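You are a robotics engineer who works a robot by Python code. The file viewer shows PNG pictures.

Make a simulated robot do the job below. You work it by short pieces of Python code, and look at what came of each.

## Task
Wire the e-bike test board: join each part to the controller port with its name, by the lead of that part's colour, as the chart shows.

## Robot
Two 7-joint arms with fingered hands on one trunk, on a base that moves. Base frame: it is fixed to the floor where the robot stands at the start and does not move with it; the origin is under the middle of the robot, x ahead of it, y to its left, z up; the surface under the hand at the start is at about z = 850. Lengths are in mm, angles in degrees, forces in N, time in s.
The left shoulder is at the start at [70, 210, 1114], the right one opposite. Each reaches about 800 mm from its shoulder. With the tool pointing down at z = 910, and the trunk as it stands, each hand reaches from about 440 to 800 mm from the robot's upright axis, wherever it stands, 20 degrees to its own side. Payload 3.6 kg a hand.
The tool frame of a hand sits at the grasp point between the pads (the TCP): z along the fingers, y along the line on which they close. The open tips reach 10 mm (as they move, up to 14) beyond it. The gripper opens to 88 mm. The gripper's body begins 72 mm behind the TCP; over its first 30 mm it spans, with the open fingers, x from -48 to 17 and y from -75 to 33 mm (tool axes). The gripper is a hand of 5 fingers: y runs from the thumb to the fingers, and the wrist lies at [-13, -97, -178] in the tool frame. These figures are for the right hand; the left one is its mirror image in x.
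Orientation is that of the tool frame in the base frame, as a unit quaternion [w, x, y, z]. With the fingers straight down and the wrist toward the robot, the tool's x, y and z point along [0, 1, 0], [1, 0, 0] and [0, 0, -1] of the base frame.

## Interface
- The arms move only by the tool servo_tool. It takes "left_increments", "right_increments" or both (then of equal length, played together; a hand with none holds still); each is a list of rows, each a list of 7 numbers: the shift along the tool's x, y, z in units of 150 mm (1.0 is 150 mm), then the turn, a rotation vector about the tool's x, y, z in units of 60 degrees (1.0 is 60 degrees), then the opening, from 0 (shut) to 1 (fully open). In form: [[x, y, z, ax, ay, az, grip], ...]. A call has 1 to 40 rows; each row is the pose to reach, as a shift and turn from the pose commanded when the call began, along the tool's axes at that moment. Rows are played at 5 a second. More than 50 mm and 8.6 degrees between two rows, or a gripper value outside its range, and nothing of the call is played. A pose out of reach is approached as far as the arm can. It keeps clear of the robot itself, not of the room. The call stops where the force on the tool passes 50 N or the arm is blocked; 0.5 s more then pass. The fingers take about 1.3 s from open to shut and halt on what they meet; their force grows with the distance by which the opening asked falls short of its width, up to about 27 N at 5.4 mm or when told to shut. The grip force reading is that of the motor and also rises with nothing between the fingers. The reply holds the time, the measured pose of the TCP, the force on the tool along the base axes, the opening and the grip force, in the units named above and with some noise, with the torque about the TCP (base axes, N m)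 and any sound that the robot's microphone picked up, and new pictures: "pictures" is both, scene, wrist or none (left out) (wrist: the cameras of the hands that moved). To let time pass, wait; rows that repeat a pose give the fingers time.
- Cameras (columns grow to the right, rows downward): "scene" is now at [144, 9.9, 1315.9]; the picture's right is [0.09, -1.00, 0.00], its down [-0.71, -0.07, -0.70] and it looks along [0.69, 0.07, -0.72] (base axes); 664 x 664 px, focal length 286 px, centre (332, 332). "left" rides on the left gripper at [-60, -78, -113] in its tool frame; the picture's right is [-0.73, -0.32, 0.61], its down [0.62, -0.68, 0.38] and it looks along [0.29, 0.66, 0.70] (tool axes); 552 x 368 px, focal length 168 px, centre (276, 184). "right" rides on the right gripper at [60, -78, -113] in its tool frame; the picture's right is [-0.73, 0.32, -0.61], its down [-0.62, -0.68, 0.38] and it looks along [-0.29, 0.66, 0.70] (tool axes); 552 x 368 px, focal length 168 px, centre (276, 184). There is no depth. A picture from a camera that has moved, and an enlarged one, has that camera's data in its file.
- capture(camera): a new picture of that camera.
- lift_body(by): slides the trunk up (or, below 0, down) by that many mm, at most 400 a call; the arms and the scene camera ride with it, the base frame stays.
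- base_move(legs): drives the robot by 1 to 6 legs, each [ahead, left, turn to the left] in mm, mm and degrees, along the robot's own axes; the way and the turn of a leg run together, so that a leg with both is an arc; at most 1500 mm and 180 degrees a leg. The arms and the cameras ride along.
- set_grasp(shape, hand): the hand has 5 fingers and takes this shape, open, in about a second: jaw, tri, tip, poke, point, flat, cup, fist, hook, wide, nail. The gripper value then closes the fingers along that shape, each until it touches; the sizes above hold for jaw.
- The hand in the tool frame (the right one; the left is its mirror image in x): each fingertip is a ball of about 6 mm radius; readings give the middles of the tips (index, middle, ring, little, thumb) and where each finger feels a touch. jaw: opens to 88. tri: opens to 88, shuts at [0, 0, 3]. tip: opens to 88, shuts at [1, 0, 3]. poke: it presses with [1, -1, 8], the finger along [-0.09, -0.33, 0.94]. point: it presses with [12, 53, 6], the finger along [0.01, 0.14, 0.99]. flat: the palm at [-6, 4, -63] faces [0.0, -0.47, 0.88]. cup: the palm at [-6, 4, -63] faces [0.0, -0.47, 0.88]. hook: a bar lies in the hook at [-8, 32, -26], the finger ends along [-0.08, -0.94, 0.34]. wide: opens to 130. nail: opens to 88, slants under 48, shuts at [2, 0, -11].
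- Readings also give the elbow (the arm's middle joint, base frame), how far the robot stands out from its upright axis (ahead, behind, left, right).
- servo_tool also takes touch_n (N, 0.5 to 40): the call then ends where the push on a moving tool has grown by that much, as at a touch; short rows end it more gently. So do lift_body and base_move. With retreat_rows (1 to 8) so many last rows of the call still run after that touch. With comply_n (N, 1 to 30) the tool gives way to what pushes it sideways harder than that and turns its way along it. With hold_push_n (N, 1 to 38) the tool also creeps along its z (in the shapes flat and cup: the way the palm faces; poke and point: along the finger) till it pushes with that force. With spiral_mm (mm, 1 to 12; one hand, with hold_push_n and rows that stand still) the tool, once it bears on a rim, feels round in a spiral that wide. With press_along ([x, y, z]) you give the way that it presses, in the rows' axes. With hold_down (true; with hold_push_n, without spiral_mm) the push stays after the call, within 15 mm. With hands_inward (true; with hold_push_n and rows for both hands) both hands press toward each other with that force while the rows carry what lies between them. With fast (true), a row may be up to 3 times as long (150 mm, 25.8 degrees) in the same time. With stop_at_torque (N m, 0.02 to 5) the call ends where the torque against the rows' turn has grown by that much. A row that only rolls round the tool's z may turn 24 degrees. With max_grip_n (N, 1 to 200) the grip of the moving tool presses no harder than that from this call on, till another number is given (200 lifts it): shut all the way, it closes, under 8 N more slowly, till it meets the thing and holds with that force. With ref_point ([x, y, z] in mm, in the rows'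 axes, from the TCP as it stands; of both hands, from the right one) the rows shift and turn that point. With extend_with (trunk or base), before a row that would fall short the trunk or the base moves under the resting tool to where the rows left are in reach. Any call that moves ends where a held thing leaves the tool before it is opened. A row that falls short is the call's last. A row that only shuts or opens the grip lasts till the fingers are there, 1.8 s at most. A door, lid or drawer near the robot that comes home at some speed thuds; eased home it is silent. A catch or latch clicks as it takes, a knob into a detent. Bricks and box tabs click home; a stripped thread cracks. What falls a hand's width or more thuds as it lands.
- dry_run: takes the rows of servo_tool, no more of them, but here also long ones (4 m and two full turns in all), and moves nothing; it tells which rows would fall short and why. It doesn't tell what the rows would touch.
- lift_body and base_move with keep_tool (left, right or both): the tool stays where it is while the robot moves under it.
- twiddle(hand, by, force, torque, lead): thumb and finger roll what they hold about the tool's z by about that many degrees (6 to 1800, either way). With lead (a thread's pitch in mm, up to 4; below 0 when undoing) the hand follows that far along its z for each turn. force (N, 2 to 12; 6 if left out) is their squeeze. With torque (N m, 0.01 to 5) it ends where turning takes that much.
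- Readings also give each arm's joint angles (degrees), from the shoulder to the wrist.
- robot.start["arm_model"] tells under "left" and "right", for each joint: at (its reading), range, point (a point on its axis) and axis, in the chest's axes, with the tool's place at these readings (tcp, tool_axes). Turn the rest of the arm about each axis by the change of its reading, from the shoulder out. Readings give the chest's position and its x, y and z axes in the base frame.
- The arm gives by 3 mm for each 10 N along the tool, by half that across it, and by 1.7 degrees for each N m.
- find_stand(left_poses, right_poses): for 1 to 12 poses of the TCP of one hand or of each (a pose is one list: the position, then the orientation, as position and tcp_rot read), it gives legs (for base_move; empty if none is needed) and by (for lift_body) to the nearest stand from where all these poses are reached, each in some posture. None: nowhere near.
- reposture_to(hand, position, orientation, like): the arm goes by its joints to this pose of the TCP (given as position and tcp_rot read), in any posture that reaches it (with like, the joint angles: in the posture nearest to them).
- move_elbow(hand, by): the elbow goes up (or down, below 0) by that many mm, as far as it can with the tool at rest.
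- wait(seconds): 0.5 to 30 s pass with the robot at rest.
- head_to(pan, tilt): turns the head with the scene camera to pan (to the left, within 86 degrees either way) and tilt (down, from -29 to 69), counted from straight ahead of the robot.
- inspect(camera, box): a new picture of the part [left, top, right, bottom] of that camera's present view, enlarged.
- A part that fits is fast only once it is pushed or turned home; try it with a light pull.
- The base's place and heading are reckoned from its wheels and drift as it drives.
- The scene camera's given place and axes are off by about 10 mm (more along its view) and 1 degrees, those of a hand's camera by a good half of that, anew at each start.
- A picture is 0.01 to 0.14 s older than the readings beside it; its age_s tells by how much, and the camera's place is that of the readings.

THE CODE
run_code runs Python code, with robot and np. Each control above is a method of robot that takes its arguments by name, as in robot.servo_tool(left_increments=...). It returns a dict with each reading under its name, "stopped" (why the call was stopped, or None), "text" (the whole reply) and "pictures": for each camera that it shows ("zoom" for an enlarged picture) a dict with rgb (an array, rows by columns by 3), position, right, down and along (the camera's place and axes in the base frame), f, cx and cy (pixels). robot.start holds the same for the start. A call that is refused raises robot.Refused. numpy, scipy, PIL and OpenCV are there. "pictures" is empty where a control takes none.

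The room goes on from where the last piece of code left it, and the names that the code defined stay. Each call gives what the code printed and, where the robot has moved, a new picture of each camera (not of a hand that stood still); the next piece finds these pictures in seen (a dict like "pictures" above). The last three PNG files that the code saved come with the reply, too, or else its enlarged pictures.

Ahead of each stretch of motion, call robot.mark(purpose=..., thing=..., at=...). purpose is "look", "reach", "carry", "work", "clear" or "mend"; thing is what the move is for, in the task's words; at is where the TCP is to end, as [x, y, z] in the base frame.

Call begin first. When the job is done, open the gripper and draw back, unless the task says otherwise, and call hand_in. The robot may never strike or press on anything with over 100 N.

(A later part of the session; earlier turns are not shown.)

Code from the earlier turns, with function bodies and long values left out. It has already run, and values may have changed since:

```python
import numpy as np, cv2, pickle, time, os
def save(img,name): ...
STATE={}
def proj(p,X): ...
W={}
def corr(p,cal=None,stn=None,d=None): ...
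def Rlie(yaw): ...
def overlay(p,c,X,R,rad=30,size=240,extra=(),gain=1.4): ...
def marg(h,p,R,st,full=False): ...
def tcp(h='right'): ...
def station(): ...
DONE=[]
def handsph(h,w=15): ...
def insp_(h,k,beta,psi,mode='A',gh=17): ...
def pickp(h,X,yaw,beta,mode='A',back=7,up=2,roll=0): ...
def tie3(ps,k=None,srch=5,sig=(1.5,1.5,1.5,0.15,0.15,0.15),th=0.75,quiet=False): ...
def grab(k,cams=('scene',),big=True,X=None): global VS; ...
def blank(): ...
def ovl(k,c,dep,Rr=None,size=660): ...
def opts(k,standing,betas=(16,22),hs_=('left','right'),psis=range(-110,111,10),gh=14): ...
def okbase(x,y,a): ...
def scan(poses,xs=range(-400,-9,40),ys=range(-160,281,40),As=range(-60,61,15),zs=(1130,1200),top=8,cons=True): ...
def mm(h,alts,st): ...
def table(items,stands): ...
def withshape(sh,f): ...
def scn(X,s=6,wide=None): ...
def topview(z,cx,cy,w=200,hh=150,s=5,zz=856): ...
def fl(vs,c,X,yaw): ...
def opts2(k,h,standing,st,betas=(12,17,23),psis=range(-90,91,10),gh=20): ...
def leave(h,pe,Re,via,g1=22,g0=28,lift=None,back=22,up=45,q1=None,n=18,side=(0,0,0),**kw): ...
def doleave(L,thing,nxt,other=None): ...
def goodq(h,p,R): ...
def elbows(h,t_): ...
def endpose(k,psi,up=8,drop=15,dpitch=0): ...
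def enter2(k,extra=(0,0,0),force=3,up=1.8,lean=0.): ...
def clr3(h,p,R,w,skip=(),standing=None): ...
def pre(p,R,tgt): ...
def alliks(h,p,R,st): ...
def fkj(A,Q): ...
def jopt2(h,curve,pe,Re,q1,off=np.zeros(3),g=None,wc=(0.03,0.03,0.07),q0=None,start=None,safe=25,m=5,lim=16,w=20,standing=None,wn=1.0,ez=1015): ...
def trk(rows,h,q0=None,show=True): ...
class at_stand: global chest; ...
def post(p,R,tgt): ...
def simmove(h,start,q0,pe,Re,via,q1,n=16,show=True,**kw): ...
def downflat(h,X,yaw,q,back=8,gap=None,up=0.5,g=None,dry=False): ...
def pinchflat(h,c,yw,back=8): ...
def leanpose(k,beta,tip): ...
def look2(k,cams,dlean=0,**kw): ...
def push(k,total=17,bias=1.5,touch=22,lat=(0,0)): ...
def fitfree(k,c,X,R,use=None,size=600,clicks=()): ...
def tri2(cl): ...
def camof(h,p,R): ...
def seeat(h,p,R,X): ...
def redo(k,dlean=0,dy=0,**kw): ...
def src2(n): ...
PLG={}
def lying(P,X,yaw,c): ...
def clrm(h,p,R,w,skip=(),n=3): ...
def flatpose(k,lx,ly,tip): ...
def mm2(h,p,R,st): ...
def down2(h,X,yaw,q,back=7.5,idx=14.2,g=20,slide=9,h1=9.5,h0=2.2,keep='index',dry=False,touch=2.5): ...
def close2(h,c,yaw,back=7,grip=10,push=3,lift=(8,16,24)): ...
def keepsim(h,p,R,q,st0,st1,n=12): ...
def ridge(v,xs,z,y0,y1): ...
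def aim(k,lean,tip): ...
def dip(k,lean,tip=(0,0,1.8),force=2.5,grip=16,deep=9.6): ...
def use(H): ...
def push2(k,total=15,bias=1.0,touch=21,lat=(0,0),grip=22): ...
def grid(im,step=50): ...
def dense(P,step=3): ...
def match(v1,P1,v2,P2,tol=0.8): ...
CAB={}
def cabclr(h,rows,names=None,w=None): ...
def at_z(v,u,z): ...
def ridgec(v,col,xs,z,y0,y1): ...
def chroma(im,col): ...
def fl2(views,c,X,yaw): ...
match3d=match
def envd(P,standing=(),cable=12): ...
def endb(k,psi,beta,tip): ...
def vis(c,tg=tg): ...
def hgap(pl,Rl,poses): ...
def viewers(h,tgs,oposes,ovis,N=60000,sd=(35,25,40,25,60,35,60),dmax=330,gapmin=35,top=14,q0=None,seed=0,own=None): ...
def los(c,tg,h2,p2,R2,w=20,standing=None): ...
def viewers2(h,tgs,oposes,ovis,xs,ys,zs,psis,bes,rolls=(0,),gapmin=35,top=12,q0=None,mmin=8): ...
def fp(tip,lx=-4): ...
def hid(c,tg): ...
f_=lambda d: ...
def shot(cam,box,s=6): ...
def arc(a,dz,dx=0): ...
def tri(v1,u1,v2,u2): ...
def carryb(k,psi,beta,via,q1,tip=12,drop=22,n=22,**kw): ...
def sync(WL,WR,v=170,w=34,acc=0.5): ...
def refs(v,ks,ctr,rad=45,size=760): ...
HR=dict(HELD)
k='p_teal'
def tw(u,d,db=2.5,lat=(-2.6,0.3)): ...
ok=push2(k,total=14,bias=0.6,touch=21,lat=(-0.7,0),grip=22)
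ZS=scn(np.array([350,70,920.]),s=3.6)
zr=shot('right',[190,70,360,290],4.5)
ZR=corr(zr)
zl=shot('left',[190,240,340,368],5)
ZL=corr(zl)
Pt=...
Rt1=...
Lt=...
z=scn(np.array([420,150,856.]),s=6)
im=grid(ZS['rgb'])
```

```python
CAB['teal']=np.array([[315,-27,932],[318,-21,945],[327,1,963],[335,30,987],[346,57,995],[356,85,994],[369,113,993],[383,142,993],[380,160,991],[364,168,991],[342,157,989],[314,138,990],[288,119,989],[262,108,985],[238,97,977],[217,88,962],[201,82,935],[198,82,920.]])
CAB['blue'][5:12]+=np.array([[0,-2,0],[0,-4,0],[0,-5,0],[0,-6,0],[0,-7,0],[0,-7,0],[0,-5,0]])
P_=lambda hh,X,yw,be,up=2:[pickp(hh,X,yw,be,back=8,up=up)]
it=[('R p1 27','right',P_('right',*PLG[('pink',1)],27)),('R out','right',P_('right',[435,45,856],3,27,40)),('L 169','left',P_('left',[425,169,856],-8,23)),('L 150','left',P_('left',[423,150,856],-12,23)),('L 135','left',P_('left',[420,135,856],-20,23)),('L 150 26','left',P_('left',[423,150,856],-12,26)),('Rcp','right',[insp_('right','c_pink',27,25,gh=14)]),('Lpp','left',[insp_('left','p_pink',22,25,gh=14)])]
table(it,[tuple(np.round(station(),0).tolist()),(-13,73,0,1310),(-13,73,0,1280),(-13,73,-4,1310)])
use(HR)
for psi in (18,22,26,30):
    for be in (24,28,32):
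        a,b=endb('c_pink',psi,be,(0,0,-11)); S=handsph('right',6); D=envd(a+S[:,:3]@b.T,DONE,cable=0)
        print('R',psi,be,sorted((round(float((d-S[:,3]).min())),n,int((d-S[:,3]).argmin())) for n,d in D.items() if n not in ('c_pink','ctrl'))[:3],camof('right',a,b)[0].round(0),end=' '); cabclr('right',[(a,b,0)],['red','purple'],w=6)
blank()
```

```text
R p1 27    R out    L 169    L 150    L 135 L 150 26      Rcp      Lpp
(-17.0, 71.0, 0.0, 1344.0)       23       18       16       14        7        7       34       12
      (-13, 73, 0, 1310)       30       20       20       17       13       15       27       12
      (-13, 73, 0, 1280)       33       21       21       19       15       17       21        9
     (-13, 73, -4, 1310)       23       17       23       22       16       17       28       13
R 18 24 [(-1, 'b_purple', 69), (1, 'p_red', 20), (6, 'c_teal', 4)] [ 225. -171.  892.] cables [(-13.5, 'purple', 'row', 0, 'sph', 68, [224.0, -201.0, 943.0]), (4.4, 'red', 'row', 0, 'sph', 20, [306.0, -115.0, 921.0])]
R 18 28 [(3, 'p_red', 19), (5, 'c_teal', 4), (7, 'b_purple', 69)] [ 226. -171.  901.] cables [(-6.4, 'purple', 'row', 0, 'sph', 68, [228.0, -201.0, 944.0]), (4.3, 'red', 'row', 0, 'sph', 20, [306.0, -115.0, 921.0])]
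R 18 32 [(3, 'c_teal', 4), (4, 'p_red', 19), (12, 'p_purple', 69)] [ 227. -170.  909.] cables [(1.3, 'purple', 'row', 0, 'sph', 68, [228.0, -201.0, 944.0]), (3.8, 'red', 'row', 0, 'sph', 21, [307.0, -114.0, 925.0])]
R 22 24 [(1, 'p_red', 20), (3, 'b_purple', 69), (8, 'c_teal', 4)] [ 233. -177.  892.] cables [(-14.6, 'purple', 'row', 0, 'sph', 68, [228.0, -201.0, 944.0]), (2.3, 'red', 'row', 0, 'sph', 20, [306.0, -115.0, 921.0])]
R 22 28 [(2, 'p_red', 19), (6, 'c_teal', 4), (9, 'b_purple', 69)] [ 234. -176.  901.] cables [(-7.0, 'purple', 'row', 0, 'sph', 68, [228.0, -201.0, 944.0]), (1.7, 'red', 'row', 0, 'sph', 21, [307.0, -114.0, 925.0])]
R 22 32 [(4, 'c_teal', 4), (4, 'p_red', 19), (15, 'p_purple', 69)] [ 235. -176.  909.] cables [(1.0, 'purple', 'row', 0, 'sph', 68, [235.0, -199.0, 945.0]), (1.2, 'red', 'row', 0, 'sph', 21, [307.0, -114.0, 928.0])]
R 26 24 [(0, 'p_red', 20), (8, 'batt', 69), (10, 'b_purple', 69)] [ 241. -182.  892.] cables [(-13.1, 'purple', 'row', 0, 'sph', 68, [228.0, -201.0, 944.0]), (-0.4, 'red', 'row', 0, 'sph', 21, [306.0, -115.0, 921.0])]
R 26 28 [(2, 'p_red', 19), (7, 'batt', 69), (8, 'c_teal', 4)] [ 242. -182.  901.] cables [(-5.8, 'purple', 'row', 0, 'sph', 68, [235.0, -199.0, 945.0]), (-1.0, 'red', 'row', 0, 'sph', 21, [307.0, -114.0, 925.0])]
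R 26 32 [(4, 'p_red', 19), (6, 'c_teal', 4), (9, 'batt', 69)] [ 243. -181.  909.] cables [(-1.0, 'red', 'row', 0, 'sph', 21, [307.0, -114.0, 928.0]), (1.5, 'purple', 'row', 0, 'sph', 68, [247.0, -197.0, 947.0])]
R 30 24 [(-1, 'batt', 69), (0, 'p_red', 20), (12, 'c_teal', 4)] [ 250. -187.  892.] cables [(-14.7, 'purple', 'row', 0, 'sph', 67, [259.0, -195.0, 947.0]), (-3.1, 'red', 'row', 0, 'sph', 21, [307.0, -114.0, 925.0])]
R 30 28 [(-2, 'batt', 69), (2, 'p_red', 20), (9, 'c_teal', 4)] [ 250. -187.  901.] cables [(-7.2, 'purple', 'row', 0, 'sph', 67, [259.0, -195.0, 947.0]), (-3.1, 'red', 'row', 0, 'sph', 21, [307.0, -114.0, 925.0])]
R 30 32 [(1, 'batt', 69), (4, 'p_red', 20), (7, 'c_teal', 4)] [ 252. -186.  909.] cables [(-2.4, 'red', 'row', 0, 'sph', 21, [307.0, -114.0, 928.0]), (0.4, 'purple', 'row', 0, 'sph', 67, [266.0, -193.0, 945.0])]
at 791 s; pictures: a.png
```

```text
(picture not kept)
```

```python
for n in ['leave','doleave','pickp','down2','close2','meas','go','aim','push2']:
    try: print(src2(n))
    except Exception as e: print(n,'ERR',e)
blank()
```

```text
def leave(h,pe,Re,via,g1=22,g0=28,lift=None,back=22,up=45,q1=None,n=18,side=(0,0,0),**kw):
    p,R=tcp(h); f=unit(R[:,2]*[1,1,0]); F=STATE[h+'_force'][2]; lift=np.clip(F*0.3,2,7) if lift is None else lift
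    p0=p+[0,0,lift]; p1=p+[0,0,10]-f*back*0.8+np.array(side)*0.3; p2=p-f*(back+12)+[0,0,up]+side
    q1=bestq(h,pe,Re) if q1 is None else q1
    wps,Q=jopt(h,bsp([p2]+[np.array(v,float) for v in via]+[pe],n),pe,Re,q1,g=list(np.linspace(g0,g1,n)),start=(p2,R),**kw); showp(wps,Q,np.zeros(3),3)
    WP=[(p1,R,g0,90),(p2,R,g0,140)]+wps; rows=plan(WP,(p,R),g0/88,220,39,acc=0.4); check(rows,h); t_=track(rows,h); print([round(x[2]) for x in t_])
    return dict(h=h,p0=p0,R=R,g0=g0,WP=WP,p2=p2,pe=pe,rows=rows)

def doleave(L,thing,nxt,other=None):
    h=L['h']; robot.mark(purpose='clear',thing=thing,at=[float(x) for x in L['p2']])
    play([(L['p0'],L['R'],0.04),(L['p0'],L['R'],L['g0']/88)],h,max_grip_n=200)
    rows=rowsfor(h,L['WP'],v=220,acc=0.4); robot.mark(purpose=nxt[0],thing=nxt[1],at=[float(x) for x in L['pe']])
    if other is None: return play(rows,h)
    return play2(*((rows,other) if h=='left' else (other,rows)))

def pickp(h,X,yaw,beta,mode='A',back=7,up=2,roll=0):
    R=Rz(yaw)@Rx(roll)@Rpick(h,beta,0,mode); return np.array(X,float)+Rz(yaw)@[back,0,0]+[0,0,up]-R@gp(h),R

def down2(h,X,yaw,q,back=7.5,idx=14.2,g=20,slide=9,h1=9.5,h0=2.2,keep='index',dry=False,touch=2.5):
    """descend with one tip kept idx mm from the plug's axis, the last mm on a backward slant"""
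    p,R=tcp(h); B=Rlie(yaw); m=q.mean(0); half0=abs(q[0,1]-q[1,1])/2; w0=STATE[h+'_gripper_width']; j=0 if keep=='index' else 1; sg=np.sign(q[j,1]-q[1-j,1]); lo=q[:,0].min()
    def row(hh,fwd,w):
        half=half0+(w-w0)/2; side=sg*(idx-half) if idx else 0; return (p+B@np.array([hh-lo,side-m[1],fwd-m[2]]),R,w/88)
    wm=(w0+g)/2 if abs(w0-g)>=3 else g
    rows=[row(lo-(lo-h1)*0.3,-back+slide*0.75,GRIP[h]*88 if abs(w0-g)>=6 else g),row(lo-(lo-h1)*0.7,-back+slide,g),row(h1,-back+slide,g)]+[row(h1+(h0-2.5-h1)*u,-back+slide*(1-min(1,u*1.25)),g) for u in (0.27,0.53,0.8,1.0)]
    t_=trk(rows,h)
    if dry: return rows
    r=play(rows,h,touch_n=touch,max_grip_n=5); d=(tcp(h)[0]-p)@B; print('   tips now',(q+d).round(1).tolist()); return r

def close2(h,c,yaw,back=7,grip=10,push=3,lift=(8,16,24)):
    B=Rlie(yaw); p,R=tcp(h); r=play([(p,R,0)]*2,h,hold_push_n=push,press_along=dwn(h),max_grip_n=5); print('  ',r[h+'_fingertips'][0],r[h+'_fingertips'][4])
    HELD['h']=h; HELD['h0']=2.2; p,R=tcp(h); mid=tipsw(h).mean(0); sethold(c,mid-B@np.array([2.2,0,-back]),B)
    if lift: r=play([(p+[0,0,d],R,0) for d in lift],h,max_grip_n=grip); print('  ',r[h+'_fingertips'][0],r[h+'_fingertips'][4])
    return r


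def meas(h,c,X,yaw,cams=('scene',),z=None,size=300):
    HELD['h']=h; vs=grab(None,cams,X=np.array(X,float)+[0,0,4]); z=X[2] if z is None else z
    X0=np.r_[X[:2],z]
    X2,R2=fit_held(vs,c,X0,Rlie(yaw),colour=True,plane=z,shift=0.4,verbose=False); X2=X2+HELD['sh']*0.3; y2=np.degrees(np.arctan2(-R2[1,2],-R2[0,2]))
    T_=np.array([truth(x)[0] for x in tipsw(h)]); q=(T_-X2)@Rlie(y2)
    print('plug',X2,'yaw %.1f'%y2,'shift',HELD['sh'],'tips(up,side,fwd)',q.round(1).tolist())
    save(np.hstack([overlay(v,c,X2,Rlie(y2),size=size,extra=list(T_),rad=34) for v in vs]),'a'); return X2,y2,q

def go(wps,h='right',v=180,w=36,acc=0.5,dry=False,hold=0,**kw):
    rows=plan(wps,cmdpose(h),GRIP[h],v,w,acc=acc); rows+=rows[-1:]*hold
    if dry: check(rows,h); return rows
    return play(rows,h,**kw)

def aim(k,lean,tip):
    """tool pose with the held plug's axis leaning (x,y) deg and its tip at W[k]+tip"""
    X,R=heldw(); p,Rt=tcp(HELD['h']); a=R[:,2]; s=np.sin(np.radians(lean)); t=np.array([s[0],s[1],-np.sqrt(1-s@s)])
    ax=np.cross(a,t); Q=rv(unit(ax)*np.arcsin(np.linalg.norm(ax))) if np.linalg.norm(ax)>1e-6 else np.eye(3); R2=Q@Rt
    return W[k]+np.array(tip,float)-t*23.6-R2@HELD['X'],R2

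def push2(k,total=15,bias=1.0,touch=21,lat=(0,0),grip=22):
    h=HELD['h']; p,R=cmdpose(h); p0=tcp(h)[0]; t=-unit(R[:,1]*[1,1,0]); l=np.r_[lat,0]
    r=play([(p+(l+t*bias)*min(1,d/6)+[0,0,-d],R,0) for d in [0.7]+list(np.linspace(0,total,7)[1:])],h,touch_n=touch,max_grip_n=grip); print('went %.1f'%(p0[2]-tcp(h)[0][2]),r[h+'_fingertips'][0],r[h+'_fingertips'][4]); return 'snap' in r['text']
at 791 s; pictures: a.png
```

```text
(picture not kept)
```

```python
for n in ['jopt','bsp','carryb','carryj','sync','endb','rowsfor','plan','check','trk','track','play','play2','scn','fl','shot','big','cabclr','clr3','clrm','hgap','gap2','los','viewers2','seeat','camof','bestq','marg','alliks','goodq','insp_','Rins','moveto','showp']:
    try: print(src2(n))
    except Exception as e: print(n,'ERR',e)
blank()
```

```text
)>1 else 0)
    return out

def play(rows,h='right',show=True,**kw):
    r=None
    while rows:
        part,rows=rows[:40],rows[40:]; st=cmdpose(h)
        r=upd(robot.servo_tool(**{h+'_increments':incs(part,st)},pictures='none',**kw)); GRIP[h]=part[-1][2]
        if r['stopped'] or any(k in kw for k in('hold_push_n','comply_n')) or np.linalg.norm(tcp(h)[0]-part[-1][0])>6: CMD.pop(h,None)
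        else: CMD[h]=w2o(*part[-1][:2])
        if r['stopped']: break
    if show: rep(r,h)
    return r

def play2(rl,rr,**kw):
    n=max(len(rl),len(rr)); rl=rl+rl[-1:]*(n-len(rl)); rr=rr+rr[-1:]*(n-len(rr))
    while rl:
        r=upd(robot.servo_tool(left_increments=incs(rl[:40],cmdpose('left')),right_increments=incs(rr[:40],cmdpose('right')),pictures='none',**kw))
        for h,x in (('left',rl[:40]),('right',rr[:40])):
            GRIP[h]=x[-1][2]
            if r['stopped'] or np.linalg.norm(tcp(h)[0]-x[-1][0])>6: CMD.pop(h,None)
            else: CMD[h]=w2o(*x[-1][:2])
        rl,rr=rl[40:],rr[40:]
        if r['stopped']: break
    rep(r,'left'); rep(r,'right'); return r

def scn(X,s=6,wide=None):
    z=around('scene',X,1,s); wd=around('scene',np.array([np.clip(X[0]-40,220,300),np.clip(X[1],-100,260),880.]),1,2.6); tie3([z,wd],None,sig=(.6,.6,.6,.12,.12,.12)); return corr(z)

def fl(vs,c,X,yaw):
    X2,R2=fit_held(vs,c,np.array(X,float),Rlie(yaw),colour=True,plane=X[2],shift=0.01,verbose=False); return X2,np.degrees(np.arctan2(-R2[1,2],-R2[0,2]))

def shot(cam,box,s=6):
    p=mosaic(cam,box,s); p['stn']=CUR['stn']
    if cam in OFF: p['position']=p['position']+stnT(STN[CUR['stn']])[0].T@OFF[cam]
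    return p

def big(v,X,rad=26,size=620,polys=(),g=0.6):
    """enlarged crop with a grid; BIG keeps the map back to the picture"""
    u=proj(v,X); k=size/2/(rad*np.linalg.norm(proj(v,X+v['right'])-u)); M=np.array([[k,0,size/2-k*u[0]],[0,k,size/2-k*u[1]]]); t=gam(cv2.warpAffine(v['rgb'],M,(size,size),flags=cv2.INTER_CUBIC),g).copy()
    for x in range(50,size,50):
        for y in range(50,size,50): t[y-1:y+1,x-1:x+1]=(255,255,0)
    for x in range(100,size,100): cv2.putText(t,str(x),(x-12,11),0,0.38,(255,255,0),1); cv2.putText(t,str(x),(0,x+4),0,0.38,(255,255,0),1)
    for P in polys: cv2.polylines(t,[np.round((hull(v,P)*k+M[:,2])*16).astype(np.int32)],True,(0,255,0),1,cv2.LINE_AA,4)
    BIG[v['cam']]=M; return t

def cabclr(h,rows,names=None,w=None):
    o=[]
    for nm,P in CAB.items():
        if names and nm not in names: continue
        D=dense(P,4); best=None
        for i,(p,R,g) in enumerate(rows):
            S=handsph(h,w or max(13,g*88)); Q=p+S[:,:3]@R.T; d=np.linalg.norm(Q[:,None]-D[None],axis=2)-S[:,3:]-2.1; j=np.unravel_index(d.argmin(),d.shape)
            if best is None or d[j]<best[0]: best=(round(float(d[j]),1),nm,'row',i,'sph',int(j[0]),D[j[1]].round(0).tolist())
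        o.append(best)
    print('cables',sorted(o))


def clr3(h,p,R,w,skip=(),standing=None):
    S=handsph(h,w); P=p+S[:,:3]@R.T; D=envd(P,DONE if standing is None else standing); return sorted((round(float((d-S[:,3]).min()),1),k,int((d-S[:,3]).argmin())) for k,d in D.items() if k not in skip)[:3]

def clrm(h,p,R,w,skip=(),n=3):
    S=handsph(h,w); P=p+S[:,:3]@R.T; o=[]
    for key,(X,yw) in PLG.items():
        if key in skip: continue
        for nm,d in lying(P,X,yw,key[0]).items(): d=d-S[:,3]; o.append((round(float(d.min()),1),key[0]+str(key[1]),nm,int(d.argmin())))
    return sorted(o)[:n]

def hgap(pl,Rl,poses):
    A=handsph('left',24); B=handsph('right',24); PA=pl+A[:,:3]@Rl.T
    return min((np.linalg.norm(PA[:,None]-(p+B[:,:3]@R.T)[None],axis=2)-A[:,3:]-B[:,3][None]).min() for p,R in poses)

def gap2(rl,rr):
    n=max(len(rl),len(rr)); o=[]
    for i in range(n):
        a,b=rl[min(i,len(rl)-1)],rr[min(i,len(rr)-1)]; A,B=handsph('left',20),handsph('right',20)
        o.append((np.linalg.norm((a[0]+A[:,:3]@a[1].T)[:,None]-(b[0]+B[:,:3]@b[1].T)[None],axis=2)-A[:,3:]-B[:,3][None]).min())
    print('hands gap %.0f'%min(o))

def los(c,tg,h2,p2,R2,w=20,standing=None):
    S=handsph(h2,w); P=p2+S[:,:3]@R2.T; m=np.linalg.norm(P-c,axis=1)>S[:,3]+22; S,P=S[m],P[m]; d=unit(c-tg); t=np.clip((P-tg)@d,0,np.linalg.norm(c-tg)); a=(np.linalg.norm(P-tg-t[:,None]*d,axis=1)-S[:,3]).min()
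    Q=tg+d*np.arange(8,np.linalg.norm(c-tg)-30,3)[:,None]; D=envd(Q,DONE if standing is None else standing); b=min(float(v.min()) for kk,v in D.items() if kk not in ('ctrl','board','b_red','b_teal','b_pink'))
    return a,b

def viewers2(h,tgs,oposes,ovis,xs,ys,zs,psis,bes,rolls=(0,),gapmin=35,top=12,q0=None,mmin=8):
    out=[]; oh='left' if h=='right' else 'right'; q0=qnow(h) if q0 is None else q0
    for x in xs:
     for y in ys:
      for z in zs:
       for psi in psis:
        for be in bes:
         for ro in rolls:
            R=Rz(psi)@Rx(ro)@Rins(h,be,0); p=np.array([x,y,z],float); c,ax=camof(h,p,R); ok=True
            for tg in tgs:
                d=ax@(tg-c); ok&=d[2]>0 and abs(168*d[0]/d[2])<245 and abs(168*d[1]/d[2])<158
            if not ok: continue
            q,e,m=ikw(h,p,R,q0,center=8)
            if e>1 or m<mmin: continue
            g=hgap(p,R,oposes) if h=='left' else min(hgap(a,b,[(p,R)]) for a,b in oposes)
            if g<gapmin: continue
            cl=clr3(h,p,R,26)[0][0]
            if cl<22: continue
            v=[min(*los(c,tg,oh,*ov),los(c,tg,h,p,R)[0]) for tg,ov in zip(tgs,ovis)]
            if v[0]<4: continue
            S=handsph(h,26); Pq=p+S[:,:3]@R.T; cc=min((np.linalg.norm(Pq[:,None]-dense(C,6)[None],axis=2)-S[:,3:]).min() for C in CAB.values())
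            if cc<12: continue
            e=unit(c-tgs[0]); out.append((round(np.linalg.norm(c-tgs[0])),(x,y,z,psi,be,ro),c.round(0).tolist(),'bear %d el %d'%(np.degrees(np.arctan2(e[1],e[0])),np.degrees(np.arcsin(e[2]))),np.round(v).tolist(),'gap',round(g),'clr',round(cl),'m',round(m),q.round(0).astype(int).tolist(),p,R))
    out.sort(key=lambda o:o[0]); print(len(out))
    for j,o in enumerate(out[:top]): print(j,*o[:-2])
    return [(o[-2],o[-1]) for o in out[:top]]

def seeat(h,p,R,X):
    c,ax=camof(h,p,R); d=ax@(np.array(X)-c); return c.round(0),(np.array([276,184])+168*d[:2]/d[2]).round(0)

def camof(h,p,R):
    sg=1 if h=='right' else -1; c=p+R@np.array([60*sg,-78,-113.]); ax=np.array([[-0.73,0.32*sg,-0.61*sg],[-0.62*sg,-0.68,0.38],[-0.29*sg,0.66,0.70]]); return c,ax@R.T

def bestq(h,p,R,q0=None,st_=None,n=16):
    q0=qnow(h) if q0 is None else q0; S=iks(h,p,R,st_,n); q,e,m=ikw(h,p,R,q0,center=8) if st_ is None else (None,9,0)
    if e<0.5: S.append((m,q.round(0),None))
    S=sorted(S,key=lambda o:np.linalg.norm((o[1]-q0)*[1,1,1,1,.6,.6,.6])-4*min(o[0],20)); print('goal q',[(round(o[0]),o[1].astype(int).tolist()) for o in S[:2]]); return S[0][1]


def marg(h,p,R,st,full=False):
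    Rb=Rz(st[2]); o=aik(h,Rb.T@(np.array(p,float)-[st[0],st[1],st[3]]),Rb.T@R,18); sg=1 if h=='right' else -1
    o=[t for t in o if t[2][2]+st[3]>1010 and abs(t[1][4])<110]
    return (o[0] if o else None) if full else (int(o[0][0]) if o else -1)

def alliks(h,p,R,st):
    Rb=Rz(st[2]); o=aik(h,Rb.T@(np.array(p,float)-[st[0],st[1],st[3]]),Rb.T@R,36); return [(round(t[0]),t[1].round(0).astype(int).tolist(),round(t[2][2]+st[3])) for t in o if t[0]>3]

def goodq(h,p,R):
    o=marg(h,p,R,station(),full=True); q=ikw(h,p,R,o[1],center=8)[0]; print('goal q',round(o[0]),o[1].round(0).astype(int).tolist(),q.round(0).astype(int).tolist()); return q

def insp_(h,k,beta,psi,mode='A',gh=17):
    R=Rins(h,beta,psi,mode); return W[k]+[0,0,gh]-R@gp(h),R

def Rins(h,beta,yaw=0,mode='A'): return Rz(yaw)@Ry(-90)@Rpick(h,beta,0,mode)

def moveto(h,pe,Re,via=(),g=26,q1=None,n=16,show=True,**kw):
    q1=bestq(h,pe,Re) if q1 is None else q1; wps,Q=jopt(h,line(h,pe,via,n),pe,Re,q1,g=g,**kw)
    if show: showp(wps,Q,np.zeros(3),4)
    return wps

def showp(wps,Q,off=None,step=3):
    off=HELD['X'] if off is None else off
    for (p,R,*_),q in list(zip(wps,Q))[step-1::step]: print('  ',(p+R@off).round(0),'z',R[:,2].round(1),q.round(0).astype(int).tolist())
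at 791 s; pictures: a.png
```

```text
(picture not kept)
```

```python
r=robot.capture(camera='scene'); im=r['pictures']['scene']['rgb']
from PIL import Image
Image.fromarray(im).resize((1328,1328),Image.LANCZOS).save('a.png')
print({k:np.round(v,1).tolist() for k,v in W.items()})
print({k:np.round(np.array(v),0).tolist() for k,v in CAB.items()})
print(PLG)
print(tcp('left'),tcp('right'),station() if callable(station) else station)
```

```text
{'c_green': [315.7, 225.6, 895.8], 'c_orange': [315.6, 189.6, 895.8], 'c_blue': [315.5, 153.4, 895.8], 'c_yellow': [315.4, 117.4, 895.8], 'c_white': [315.3, 81.4, 895.8], 'c_purple': [315.2, 45.3, 895.8], 'c_red': [315.1, 9.2, 895.8], 'c_teal': [315.0, -26.8, 895.8], 'c_pink': [314.9, -62.9, 895.8], 'p_blue': [305.8, 277.7, 884.0], 'p_red': [304.7, -114.9, 884.0], 'p_orange': [198.8, 367.2, 883.9], 'p_white': [198.5, 272.0, 884.0], 'p_green': [198.3, 176.8, 884.0], 'p_teal': [198.1, 81.6, 884.0], 'p_yellow': [197.8, -13.5, 884.0], 'p_pink': [197.6, -108.6, 884.0], 'p_purple': [197.3, -203.7, 884.0], 'k_sq0': [671.6, 313.6, 949.8], 'k_lo0': [671.6, 313.5, 909.5], 'k_up0': [671.7, 313.8, 1073.1], 'k_sq1': [671.5, 254.9, 949.8], 'k_lo1': [671.5, 254.8, 909.5], 'k_up1': [671.5, 255.2, 1072.9], 'k_sq2': [671.4, 196.4, 949.8], 'k_lo2': [671.4, 196.3, 909.5], 'k_up2': [671.3, 196.7, 1072.9], 'k_sq3': [671.2, 137.9, 949.8], 'k_lo3': [671.2, 137.8, 909.5], 'k_up3': [671.2, 138.3, 1072.8], 'k_sq4': [671.1, 79.5, 949.7], 'k_lo4': [671.0, 79.3, 909.6], 'k_up4': [671.1, 79.9, 1072.7], 'k_sq5': [670.9, 21.1, 949.8], 'k_lo5': [670.9, 21.0, 909.6], 'k_up5': [670.9, 21.6, 1072.6], 'k_sq6': [670.8, -37.1, 949.7], 'k_lo6': [670.8, -37.3, 909.6], 'k_sq7': [670.7, -95.3, 949.7], 'k_lo7': [670.6, -95.6, 909.6], 'k_sq8': [670.5, -153.5, 949.7], 'k_lo8':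 [670.5, -153.7, 909.5], 'k_up8': [670.5, -152.8, 1072.3], 'k_t0': [671.7, 307.2, 1151.7], 'k_t1': [671.4, 223.5, 1152.3], 'k_t2': [671.2, 148.3, 1152.7], 'k_t3': [671.1, 81.6, 1153.2], 'k_t4': [671.1, 114.8, 1107.9], 'k_t5': [671.0, 48.0, 1108.3], 't_green': [286.2, 225.7, 895.7], 't_orange': [286.1, 189.6, 895.7], 't_blue': [286.0, 153.4, 895.7], 't_yellow': [285.8, 117.4, 895.7], 't_white': [285.8, 81.3, 895.7], 't_purple': [285.6, 45.2, 895.7], 't_red': [285.5, 9.1, 895.7], 't_teal': [285.4, -26.9, 895.7], 't_pink': [285.3, -63.0, 895.8], 'tmp': [311.8, 277.7, 884.0]}
{'white': [[198.0, 272.0, 920.0], [208.0, 272.0, 944.0], [233.0, 270.0, 967.0], [269.0, 268.0, 981.0], [310.0, 268.0, 985.0], [356.0, 276.0, 982.0], [386.0, 278.0, 976.0], [400.0, 263.0, 974.0], [388.0, 237.0, 978.0], [372.0, 208.0, 982.0], [353.0, 176.0, 986.0], [341.0, 151.0, 987.0], [328.0, 122.0, 982.0], [321.0, 98.0, 967.0], [315.0, 81.0, 935.0]], 'blue': [[316.0, 154.0, 935.0], [320.0, 157.0, 951.0], [329.0, 163.0, 956.0], [351.0, 175.0, 959.0], [378.0, 188.0, 953.0], [411.0, 197.0, 942.0], [443.0, 204.0, 926.0], [480.0, 209.0, 905.0], [498.0, 220.0, 890.0], [496.0, 236.0, 888.0], [476.0, 251.0, 898.0], [438.0, 260.0, 921.0], [405.0, 268.0, 941.0], [378.0, 273.0, 950.0], [350.0, 276.0, 952.0], [324.0, 277.0, 945.0], [308.0, 277.0, 924.0]], 'purple': [[316.0, 45.0, 932.0], [319.0, 38.0, 930.0], [322.0, 19.0, 922.0], [323.0, -5.0, 914.0], [325.0, -29.0, 908.0], [329.0, -61.0, 901.0], [338.0, -94.0, 890.0], [365.0, -137.0, 863.0], [378.0, -164.0, 864.0], [376.0, -180.0, 876.0], [348.0, -181.0, 901.0], [314.0, -181.0, 924.0], [283.0, -189.0, 941.0], [256.0, -196.0, 948.0], [225.0, -201.0, 944.0], [203.0, -203.0, 930.0], [197.0, -204.0, 918.0]], 'yellow': [[316.0, 117.0, 932.0], [316.0, 116.0, 945.0],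 [310.0, 126.0, 948.0], [297.0, 136.0, 919.0], [275.0, 142.0, 910.0], [256.0, 148.0, 904.0], [227.0, 169.0, 897.0], [159.0, 209.0, 879.0], [140.0, 189.0, 879.0], [156.0, 144.0, 880.0], [175.0, 80.0, 895.0], [190.0, 20.0, 910.0], [198.0, -13.0, 920.0]], 'green': [[327.0, 70.0, 898.0], [325.0, 48.0, 898.0], [318.0, 34.0, 898.0], [309.0, 22.0, 899.0], [297.0, 18.0, 898.0], [284.0, 24.0, 898.0], [277.0, 40.0, 902.0], [273.0, 71.0, 911.0], [266.0, 103.0, 924.0], [247.0, 128.0, 940.0], [223.0, 150.0, 955.0], [207.0, 170.0, 948.0], [198.0, 177.0, 920.0]], 'red': [[315.0, 9.0, 930.0], [320.0, 6.0, 940.0], [327.0, 3.0, 930.0], [336.0, -2.0, 915.0], [356.0, -25.0, 900.0], [374.0, -55.0, 893.0], [395.0, -85.0, 881.0], [430.0, -112.0, 860.0], [455.0, -105.0, 865.0], [445.0, -97.0, 895.0], [419.0, -96.0, 921.0], [387.0, -107.0, 946.0], [353.0, -114.0, 957.0], [323.0, -114.0, 951.0], [308.0, -114.0, 931.0], [305.0, -115.0, 918.0]], 'teal': [[315.0, -27.0, 932.0], [318.0, -21.0, 945.0], [327.0, 1.0, 963.0], [335.0, 30.0, 987.0], [346.0, 57.0, 995.0], [356.0, 85.0, 994.0], [369.0, 113.0, 993.0], [383.0, 142.0, 993.0], [380.0, 160.0, 991.0], [364.0, 168.0, 991.0], [342.0, 157.0, 989.0], [314.0, 138.0, 990.0], [288.0, 119.0, 989.0], [262.0, 108.0, 985.0], [238.0, 97.0, 977.0], [217.0, 88.0, 962.0], [201.0, 82.0, 935.0], [198.0, 82.0, 920.0]]}
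{('pink', 0): (array([425.7 , 169.47, 855.86]), np.float64(-7.772812865683597)), ('pink', 1): (array([419.33, 133.39, 855.89]), np.float64(-9.727907463553686))}
(array([207.06,  81.68, 902.6 ]), array([[ 0.33,  0.16,  0.93],
       [ 0.03, -0.99,  0.16],
       [ 0.94, -0.02, -0.33]])) (array([310.84, -32.19, 976.3 ]), array([[-0.49, -0.55,  0.68],
       [-0.32,  0.84,  0.45],
       [-0.81,  0.  , -0.58]])) (np.float64(-17.099931562650028), np.float64(70.8058263283927), np.float64(0.3856478952171558), np.float64(1344.0999999999997))
at 791 s; pictures: a.png
```

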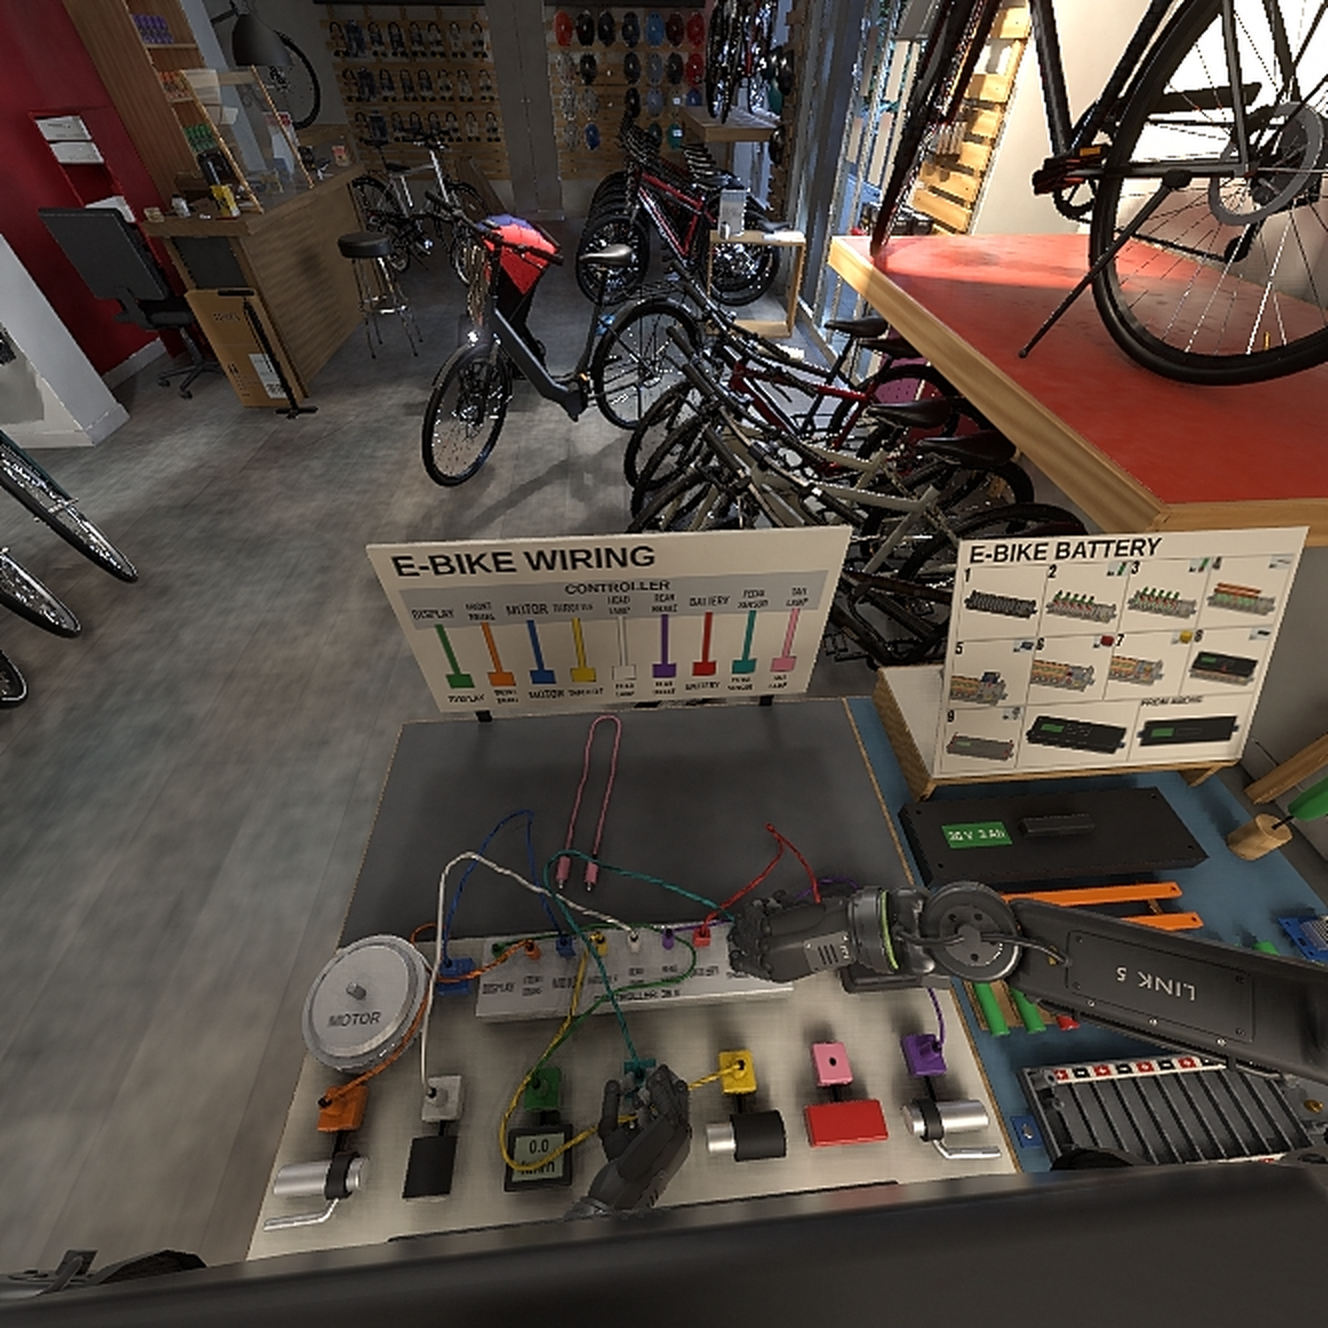

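```python
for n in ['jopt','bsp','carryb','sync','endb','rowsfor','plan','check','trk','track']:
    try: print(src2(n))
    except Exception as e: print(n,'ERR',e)
blank()
```

```text
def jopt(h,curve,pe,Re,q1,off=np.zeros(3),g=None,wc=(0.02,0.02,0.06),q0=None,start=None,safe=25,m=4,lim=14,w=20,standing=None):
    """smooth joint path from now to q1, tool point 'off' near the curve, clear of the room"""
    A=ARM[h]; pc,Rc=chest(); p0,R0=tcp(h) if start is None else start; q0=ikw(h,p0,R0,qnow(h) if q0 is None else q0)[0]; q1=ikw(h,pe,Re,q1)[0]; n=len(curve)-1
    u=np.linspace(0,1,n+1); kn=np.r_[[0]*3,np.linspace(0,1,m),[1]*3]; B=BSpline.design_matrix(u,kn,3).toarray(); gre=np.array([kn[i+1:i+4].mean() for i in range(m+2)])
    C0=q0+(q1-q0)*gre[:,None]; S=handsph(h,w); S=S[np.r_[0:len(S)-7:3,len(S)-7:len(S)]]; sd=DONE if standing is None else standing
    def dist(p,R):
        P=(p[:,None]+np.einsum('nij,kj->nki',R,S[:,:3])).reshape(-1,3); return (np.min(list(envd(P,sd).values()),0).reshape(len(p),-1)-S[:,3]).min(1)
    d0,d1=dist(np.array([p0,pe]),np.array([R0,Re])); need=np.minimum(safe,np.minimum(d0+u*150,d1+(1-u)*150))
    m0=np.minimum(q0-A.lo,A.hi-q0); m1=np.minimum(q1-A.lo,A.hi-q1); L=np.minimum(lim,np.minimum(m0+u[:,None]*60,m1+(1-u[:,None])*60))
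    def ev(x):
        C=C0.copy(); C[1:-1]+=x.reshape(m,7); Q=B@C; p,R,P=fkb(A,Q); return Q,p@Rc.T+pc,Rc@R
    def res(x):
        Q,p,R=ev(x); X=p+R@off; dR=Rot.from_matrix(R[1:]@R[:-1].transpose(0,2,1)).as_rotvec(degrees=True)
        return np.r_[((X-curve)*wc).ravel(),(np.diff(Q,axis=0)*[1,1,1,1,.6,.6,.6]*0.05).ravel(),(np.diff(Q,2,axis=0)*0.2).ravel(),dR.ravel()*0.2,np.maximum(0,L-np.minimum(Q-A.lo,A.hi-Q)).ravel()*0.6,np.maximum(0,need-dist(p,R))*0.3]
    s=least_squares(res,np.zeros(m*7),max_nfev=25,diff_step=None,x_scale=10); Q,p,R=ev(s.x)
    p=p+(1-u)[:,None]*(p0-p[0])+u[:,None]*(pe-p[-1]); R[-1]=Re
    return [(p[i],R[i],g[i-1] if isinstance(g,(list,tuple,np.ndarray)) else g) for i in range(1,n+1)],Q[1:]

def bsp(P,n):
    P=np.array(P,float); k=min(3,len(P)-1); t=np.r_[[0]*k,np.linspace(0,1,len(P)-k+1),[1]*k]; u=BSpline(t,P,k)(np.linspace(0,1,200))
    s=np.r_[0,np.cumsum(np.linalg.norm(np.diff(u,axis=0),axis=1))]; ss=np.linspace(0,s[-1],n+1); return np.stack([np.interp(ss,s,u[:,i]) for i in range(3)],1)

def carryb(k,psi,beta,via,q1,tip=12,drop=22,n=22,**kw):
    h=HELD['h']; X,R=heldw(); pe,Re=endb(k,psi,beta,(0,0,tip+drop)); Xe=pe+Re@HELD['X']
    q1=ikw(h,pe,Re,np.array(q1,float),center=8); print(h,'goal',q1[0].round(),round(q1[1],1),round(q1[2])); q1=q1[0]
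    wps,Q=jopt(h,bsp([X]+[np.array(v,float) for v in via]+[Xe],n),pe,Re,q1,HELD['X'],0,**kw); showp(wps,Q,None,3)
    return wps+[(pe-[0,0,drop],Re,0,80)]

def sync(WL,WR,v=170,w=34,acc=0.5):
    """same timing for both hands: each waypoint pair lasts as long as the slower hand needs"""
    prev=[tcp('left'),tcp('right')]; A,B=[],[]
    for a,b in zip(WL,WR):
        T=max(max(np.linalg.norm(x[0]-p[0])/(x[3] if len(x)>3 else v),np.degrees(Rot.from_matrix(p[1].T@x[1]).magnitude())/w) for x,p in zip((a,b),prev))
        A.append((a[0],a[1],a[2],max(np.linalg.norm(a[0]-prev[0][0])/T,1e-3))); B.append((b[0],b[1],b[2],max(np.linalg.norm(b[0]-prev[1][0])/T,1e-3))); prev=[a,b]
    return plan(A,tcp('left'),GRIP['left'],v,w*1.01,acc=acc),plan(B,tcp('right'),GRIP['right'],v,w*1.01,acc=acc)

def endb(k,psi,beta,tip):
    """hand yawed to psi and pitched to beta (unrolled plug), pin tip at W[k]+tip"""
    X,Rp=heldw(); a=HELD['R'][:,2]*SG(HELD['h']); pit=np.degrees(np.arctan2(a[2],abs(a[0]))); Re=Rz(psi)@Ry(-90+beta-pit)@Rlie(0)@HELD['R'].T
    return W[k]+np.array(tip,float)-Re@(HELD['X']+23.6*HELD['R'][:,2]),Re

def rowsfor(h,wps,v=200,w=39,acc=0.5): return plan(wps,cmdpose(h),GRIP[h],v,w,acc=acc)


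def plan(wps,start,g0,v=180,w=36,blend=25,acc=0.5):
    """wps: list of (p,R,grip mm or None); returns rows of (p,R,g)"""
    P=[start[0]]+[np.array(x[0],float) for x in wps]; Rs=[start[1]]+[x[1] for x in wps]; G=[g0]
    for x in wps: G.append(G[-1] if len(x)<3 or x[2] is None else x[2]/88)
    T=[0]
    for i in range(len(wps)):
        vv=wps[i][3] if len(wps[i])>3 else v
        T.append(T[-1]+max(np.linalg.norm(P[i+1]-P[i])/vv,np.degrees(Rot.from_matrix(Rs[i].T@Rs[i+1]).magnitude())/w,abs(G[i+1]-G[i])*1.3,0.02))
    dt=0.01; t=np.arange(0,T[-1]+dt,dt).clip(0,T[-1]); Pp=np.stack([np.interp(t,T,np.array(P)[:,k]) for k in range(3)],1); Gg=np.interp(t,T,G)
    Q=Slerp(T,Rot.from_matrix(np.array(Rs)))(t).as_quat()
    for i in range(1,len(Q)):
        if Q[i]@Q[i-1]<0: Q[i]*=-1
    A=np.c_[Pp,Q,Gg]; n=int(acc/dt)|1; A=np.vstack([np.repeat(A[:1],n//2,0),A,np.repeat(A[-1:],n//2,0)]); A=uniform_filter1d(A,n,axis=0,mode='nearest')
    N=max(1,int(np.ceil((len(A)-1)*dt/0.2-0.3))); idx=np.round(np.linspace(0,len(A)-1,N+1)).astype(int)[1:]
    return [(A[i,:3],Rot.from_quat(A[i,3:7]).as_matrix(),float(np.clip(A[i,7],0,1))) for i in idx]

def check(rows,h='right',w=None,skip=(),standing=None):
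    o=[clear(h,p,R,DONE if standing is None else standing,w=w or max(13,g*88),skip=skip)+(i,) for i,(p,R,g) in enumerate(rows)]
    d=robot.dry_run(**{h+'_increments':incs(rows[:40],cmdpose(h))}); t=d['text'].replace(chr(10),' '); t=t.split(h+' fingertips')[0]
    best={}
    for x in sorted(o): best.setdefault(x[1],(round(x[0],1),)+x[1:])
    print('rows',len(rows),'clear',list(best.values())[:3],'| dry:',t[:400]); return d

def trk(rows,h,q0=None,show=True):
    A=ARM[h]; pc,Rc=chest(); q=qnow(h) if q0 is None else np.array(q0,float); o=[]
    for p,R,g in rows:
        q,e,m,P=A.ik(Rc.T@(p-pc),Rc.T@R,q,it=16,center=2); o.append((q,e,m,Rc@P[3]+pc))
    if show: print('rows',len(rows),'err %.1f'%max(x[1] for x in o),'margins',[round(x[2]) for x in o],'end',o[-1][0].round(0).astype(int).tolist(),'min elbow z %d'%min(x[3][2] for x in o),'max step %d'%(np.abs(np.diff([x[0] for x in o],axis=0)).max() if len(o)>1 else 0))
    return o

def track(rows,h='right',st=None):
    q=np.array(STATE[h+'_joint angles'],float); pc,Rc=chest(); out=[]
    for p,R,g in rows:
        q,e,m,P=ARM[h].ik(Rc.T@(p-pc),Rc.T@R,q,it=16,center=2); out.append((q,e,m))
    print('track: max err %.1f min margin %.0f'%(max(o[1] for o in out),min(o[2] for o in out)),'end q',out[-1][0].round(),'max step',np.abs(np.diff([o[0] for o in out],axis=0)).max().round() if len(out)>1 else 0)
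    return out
at 791 s; pictures: a.png
```

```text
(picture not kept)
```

```python
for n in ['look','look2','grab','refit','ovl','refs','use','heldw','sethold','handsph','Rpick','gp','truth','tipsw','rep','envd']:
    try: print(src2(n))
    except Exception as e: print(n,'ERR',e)
blank()
```

```text
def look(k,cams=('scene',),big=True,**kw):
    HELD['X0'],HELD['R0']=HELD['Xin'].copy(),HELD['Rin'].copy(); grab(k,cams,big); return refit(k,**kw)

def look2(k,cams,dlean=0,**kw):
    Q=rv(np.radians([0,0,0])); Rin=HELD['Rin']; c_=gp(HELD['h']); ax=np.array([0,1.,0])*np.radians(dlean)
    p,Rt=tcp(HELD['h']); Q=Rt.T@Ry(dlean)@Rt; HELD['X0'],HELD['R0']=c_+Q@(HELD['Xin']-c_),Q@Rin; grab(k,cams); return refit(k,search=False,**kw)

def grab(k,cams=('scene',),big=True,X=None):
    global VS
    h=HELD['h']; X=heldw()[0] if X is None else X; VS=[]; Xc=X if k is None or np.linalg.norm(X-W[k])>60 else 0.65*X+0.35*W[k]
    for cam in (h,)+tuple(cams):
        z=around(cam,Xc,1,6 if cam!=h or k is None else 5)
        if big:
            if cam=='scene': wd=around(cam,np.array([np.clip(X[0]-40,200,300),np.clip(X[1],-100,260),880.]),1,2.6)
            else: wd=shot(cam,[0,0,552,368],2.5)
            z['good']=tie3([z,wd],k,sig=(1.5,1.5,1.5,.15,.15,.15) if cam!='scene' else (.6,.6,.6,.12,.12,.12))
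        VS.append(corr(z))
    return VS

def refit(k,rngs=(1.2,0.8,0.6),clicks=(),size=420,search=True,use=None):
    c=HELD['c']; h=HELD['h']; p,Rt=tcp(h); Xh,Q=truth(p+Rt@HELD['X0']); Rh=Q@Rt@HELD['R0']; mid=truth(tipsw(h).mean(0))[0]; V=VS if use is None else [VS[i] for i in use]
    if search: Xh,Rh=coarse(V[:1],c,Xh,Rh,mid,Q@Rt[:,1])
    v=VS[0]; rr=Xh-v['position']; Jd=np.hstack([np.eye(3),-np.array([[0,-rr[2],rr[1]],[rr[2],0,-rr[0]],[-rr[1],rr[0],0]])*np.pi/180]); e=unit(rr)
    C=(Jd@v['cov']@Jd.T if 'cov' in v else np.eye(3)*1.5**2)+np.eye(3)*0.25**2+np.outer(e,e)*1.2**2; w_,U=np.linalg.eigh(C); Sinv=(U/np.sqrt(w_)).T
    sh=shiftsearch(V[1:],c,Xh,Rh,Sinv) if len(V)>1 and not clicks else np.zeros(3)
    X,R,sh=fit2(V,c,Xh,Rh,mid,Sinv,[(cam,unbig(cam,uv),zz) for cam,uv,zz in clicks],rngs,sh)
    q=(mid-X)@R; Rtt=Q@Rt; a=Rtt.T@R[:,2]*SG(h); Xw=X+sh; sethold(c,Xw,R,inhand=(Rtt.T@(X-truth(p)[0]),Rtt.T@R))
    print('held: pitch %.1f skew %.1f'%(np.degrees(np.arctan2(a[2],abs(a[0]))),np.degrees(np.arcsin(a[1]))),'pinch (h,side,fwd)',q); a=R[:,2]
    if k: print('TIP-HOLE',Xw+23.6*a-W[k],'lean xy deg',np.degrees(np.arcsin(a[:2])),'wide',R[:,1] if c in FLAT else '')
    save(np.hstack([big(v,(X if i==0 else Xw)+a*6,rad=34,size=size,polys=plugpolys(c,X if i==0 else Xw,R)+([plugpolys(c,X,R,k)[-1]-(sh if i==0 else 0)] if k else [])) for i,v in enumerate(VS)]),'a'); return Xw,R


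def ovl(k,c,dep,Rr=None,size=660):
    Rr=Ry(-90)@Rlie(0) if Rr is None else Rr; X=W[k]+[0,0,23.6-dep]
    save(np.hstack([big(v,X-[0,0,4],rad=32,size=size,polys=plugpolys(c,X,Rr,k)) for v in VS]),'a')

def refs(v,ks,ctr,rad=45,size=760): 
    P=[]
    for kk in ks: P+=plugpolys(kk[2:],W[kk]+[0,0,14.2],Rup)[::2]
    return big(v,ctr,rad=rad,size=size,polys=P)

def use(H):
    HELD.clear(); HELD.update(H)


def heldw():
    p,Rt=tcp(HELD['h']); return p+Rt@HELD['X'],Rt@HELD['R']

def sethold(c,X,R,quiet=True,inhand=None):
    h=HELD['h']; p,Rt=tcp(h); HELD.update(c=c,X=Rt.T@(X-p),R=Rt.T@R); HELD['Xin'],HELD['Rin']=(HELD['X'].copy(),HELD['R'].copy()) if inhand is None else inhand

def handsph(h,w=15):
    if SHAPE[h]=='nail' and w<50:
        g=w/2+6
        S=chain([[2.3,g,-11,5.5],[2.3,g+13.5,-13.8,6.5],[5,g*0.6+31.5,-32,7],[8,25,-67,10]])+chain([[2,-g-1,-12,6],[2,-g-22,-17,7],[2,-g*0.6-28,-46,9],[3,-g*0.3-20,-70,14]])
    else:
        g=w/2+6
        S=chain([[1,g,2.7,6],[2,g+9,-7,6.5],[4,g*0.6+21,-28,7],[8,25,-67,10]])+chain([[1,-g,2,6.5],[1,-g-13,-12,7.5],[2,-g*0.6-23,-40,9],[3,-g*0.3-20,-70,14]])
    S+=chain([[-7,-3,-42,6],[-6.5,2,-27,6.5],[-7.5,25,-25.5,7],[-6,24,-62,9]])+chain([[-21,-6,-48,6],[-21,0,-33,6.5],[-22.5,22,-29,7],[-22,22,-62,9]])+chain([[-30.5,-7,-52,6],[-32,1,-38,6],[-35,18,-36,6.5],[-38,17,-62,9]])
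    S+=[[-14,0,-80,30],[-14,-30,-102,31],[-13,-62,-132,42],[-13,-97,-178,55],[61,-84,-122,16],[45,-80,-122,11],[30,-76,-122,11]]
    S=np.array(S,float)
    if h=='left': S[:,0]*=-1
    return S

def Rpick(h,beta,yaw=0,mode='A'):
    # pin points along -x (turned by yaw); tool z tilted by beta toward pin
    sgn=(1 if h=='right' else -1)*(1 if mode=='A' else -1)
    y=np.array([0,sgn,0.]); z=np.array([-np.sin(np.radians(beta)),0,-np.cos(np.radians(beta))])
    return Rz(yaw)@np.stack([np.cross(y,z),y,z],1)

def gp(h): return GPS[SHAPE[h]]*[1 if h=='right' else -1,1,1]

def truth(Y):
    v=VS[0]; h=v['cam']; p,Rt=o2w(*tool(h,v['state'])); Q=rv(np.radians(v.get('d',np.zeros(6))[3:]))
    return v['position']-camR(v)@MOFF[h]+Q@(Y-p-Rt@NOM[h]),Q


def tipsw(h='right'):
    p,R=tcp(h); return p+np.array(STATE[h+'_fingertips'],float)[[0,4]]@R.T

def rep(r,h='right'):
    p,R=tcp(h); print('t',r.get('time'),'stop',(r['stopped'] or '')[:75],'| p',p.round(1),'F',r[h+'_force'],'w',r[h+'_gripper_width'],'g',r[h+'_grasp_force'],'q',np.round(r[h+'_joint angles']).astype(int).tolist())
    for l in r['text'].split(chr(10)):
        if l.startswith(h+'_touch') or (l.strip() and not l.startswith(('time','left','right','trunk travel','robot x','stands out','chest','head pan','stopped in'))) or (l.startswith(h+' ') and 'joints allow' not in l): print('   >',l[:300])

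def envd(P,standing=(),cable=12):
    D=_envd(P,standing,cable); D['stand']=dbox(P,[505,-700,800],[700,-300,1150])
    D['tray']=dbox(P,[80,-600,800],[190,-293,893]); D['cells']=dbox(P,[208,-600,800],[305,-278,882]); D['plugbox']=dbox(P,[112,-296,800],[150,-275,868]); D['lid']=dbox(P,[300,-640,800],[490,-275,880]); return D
at 791 s; pictures: a.png
```

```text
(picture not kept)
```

```python
st0=station()
X0,y0=PLG[('pink',0)]; X1,y1=PLG[('pink',1)]
for dy,dz in [(0,0),(0,-25),(-40,0),(-40,-25),(-70,0)]:
    st=(st0[0],st0[1]+dy,st0[2],st0[3]+dz)
    print(dy,dz,'R pick',marg('right',*pickp('right',X1,y1,28),st),'L pick',[marg('left',*pickp('left',X0+[0,-15,0],y0+3,b),st) for b in (18,22,26)],
      'R c_pink',[marg('right',*insp_('right','c_pink',31,ps),st) for ps in (20,24,28)],'L p_pink',[[marg('left',*insp_('left','p_pink',b,ps),st) for ps in (-10,0,10,20,30)] for b in (18,23)])
blank()
```

```text
0 0 R pick 22 L pick [26, 21, 14] R c_pink [30, 32, 33] L p_pink [[31, 26, 21, 14, 8], [31, 27, 22, 15, 9]]
0 -25 R pick 28 L pick [26, 23, 17] R c_pink [25, 26, 28] L p_pink [[32, 27, 21, 16, 8], [32, 28, 22, 16, 9]]
-40 0 R pick -1 L pick [24, 19, 13] R c_pink [29, 31, 32] L p_pink [[38, 34, 28, 20, 15], [38, 33, 28, 22, 16]]
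-40 -25 R pick 20 L pick [24, 21, 15] R c_pink [24, 25, 27] L p_pink [[39, 34, 28, 22, 14], [39, 34, 28, 23, 15]]
-70 0 R pick -1 L pick [22, 17, 11] R c_pink [29, 30, 32] L p_pink [[43, 38, 31, 26, 18], [40, 38, 32, 27, 19]]
at 791 s; pictures: a.png
```

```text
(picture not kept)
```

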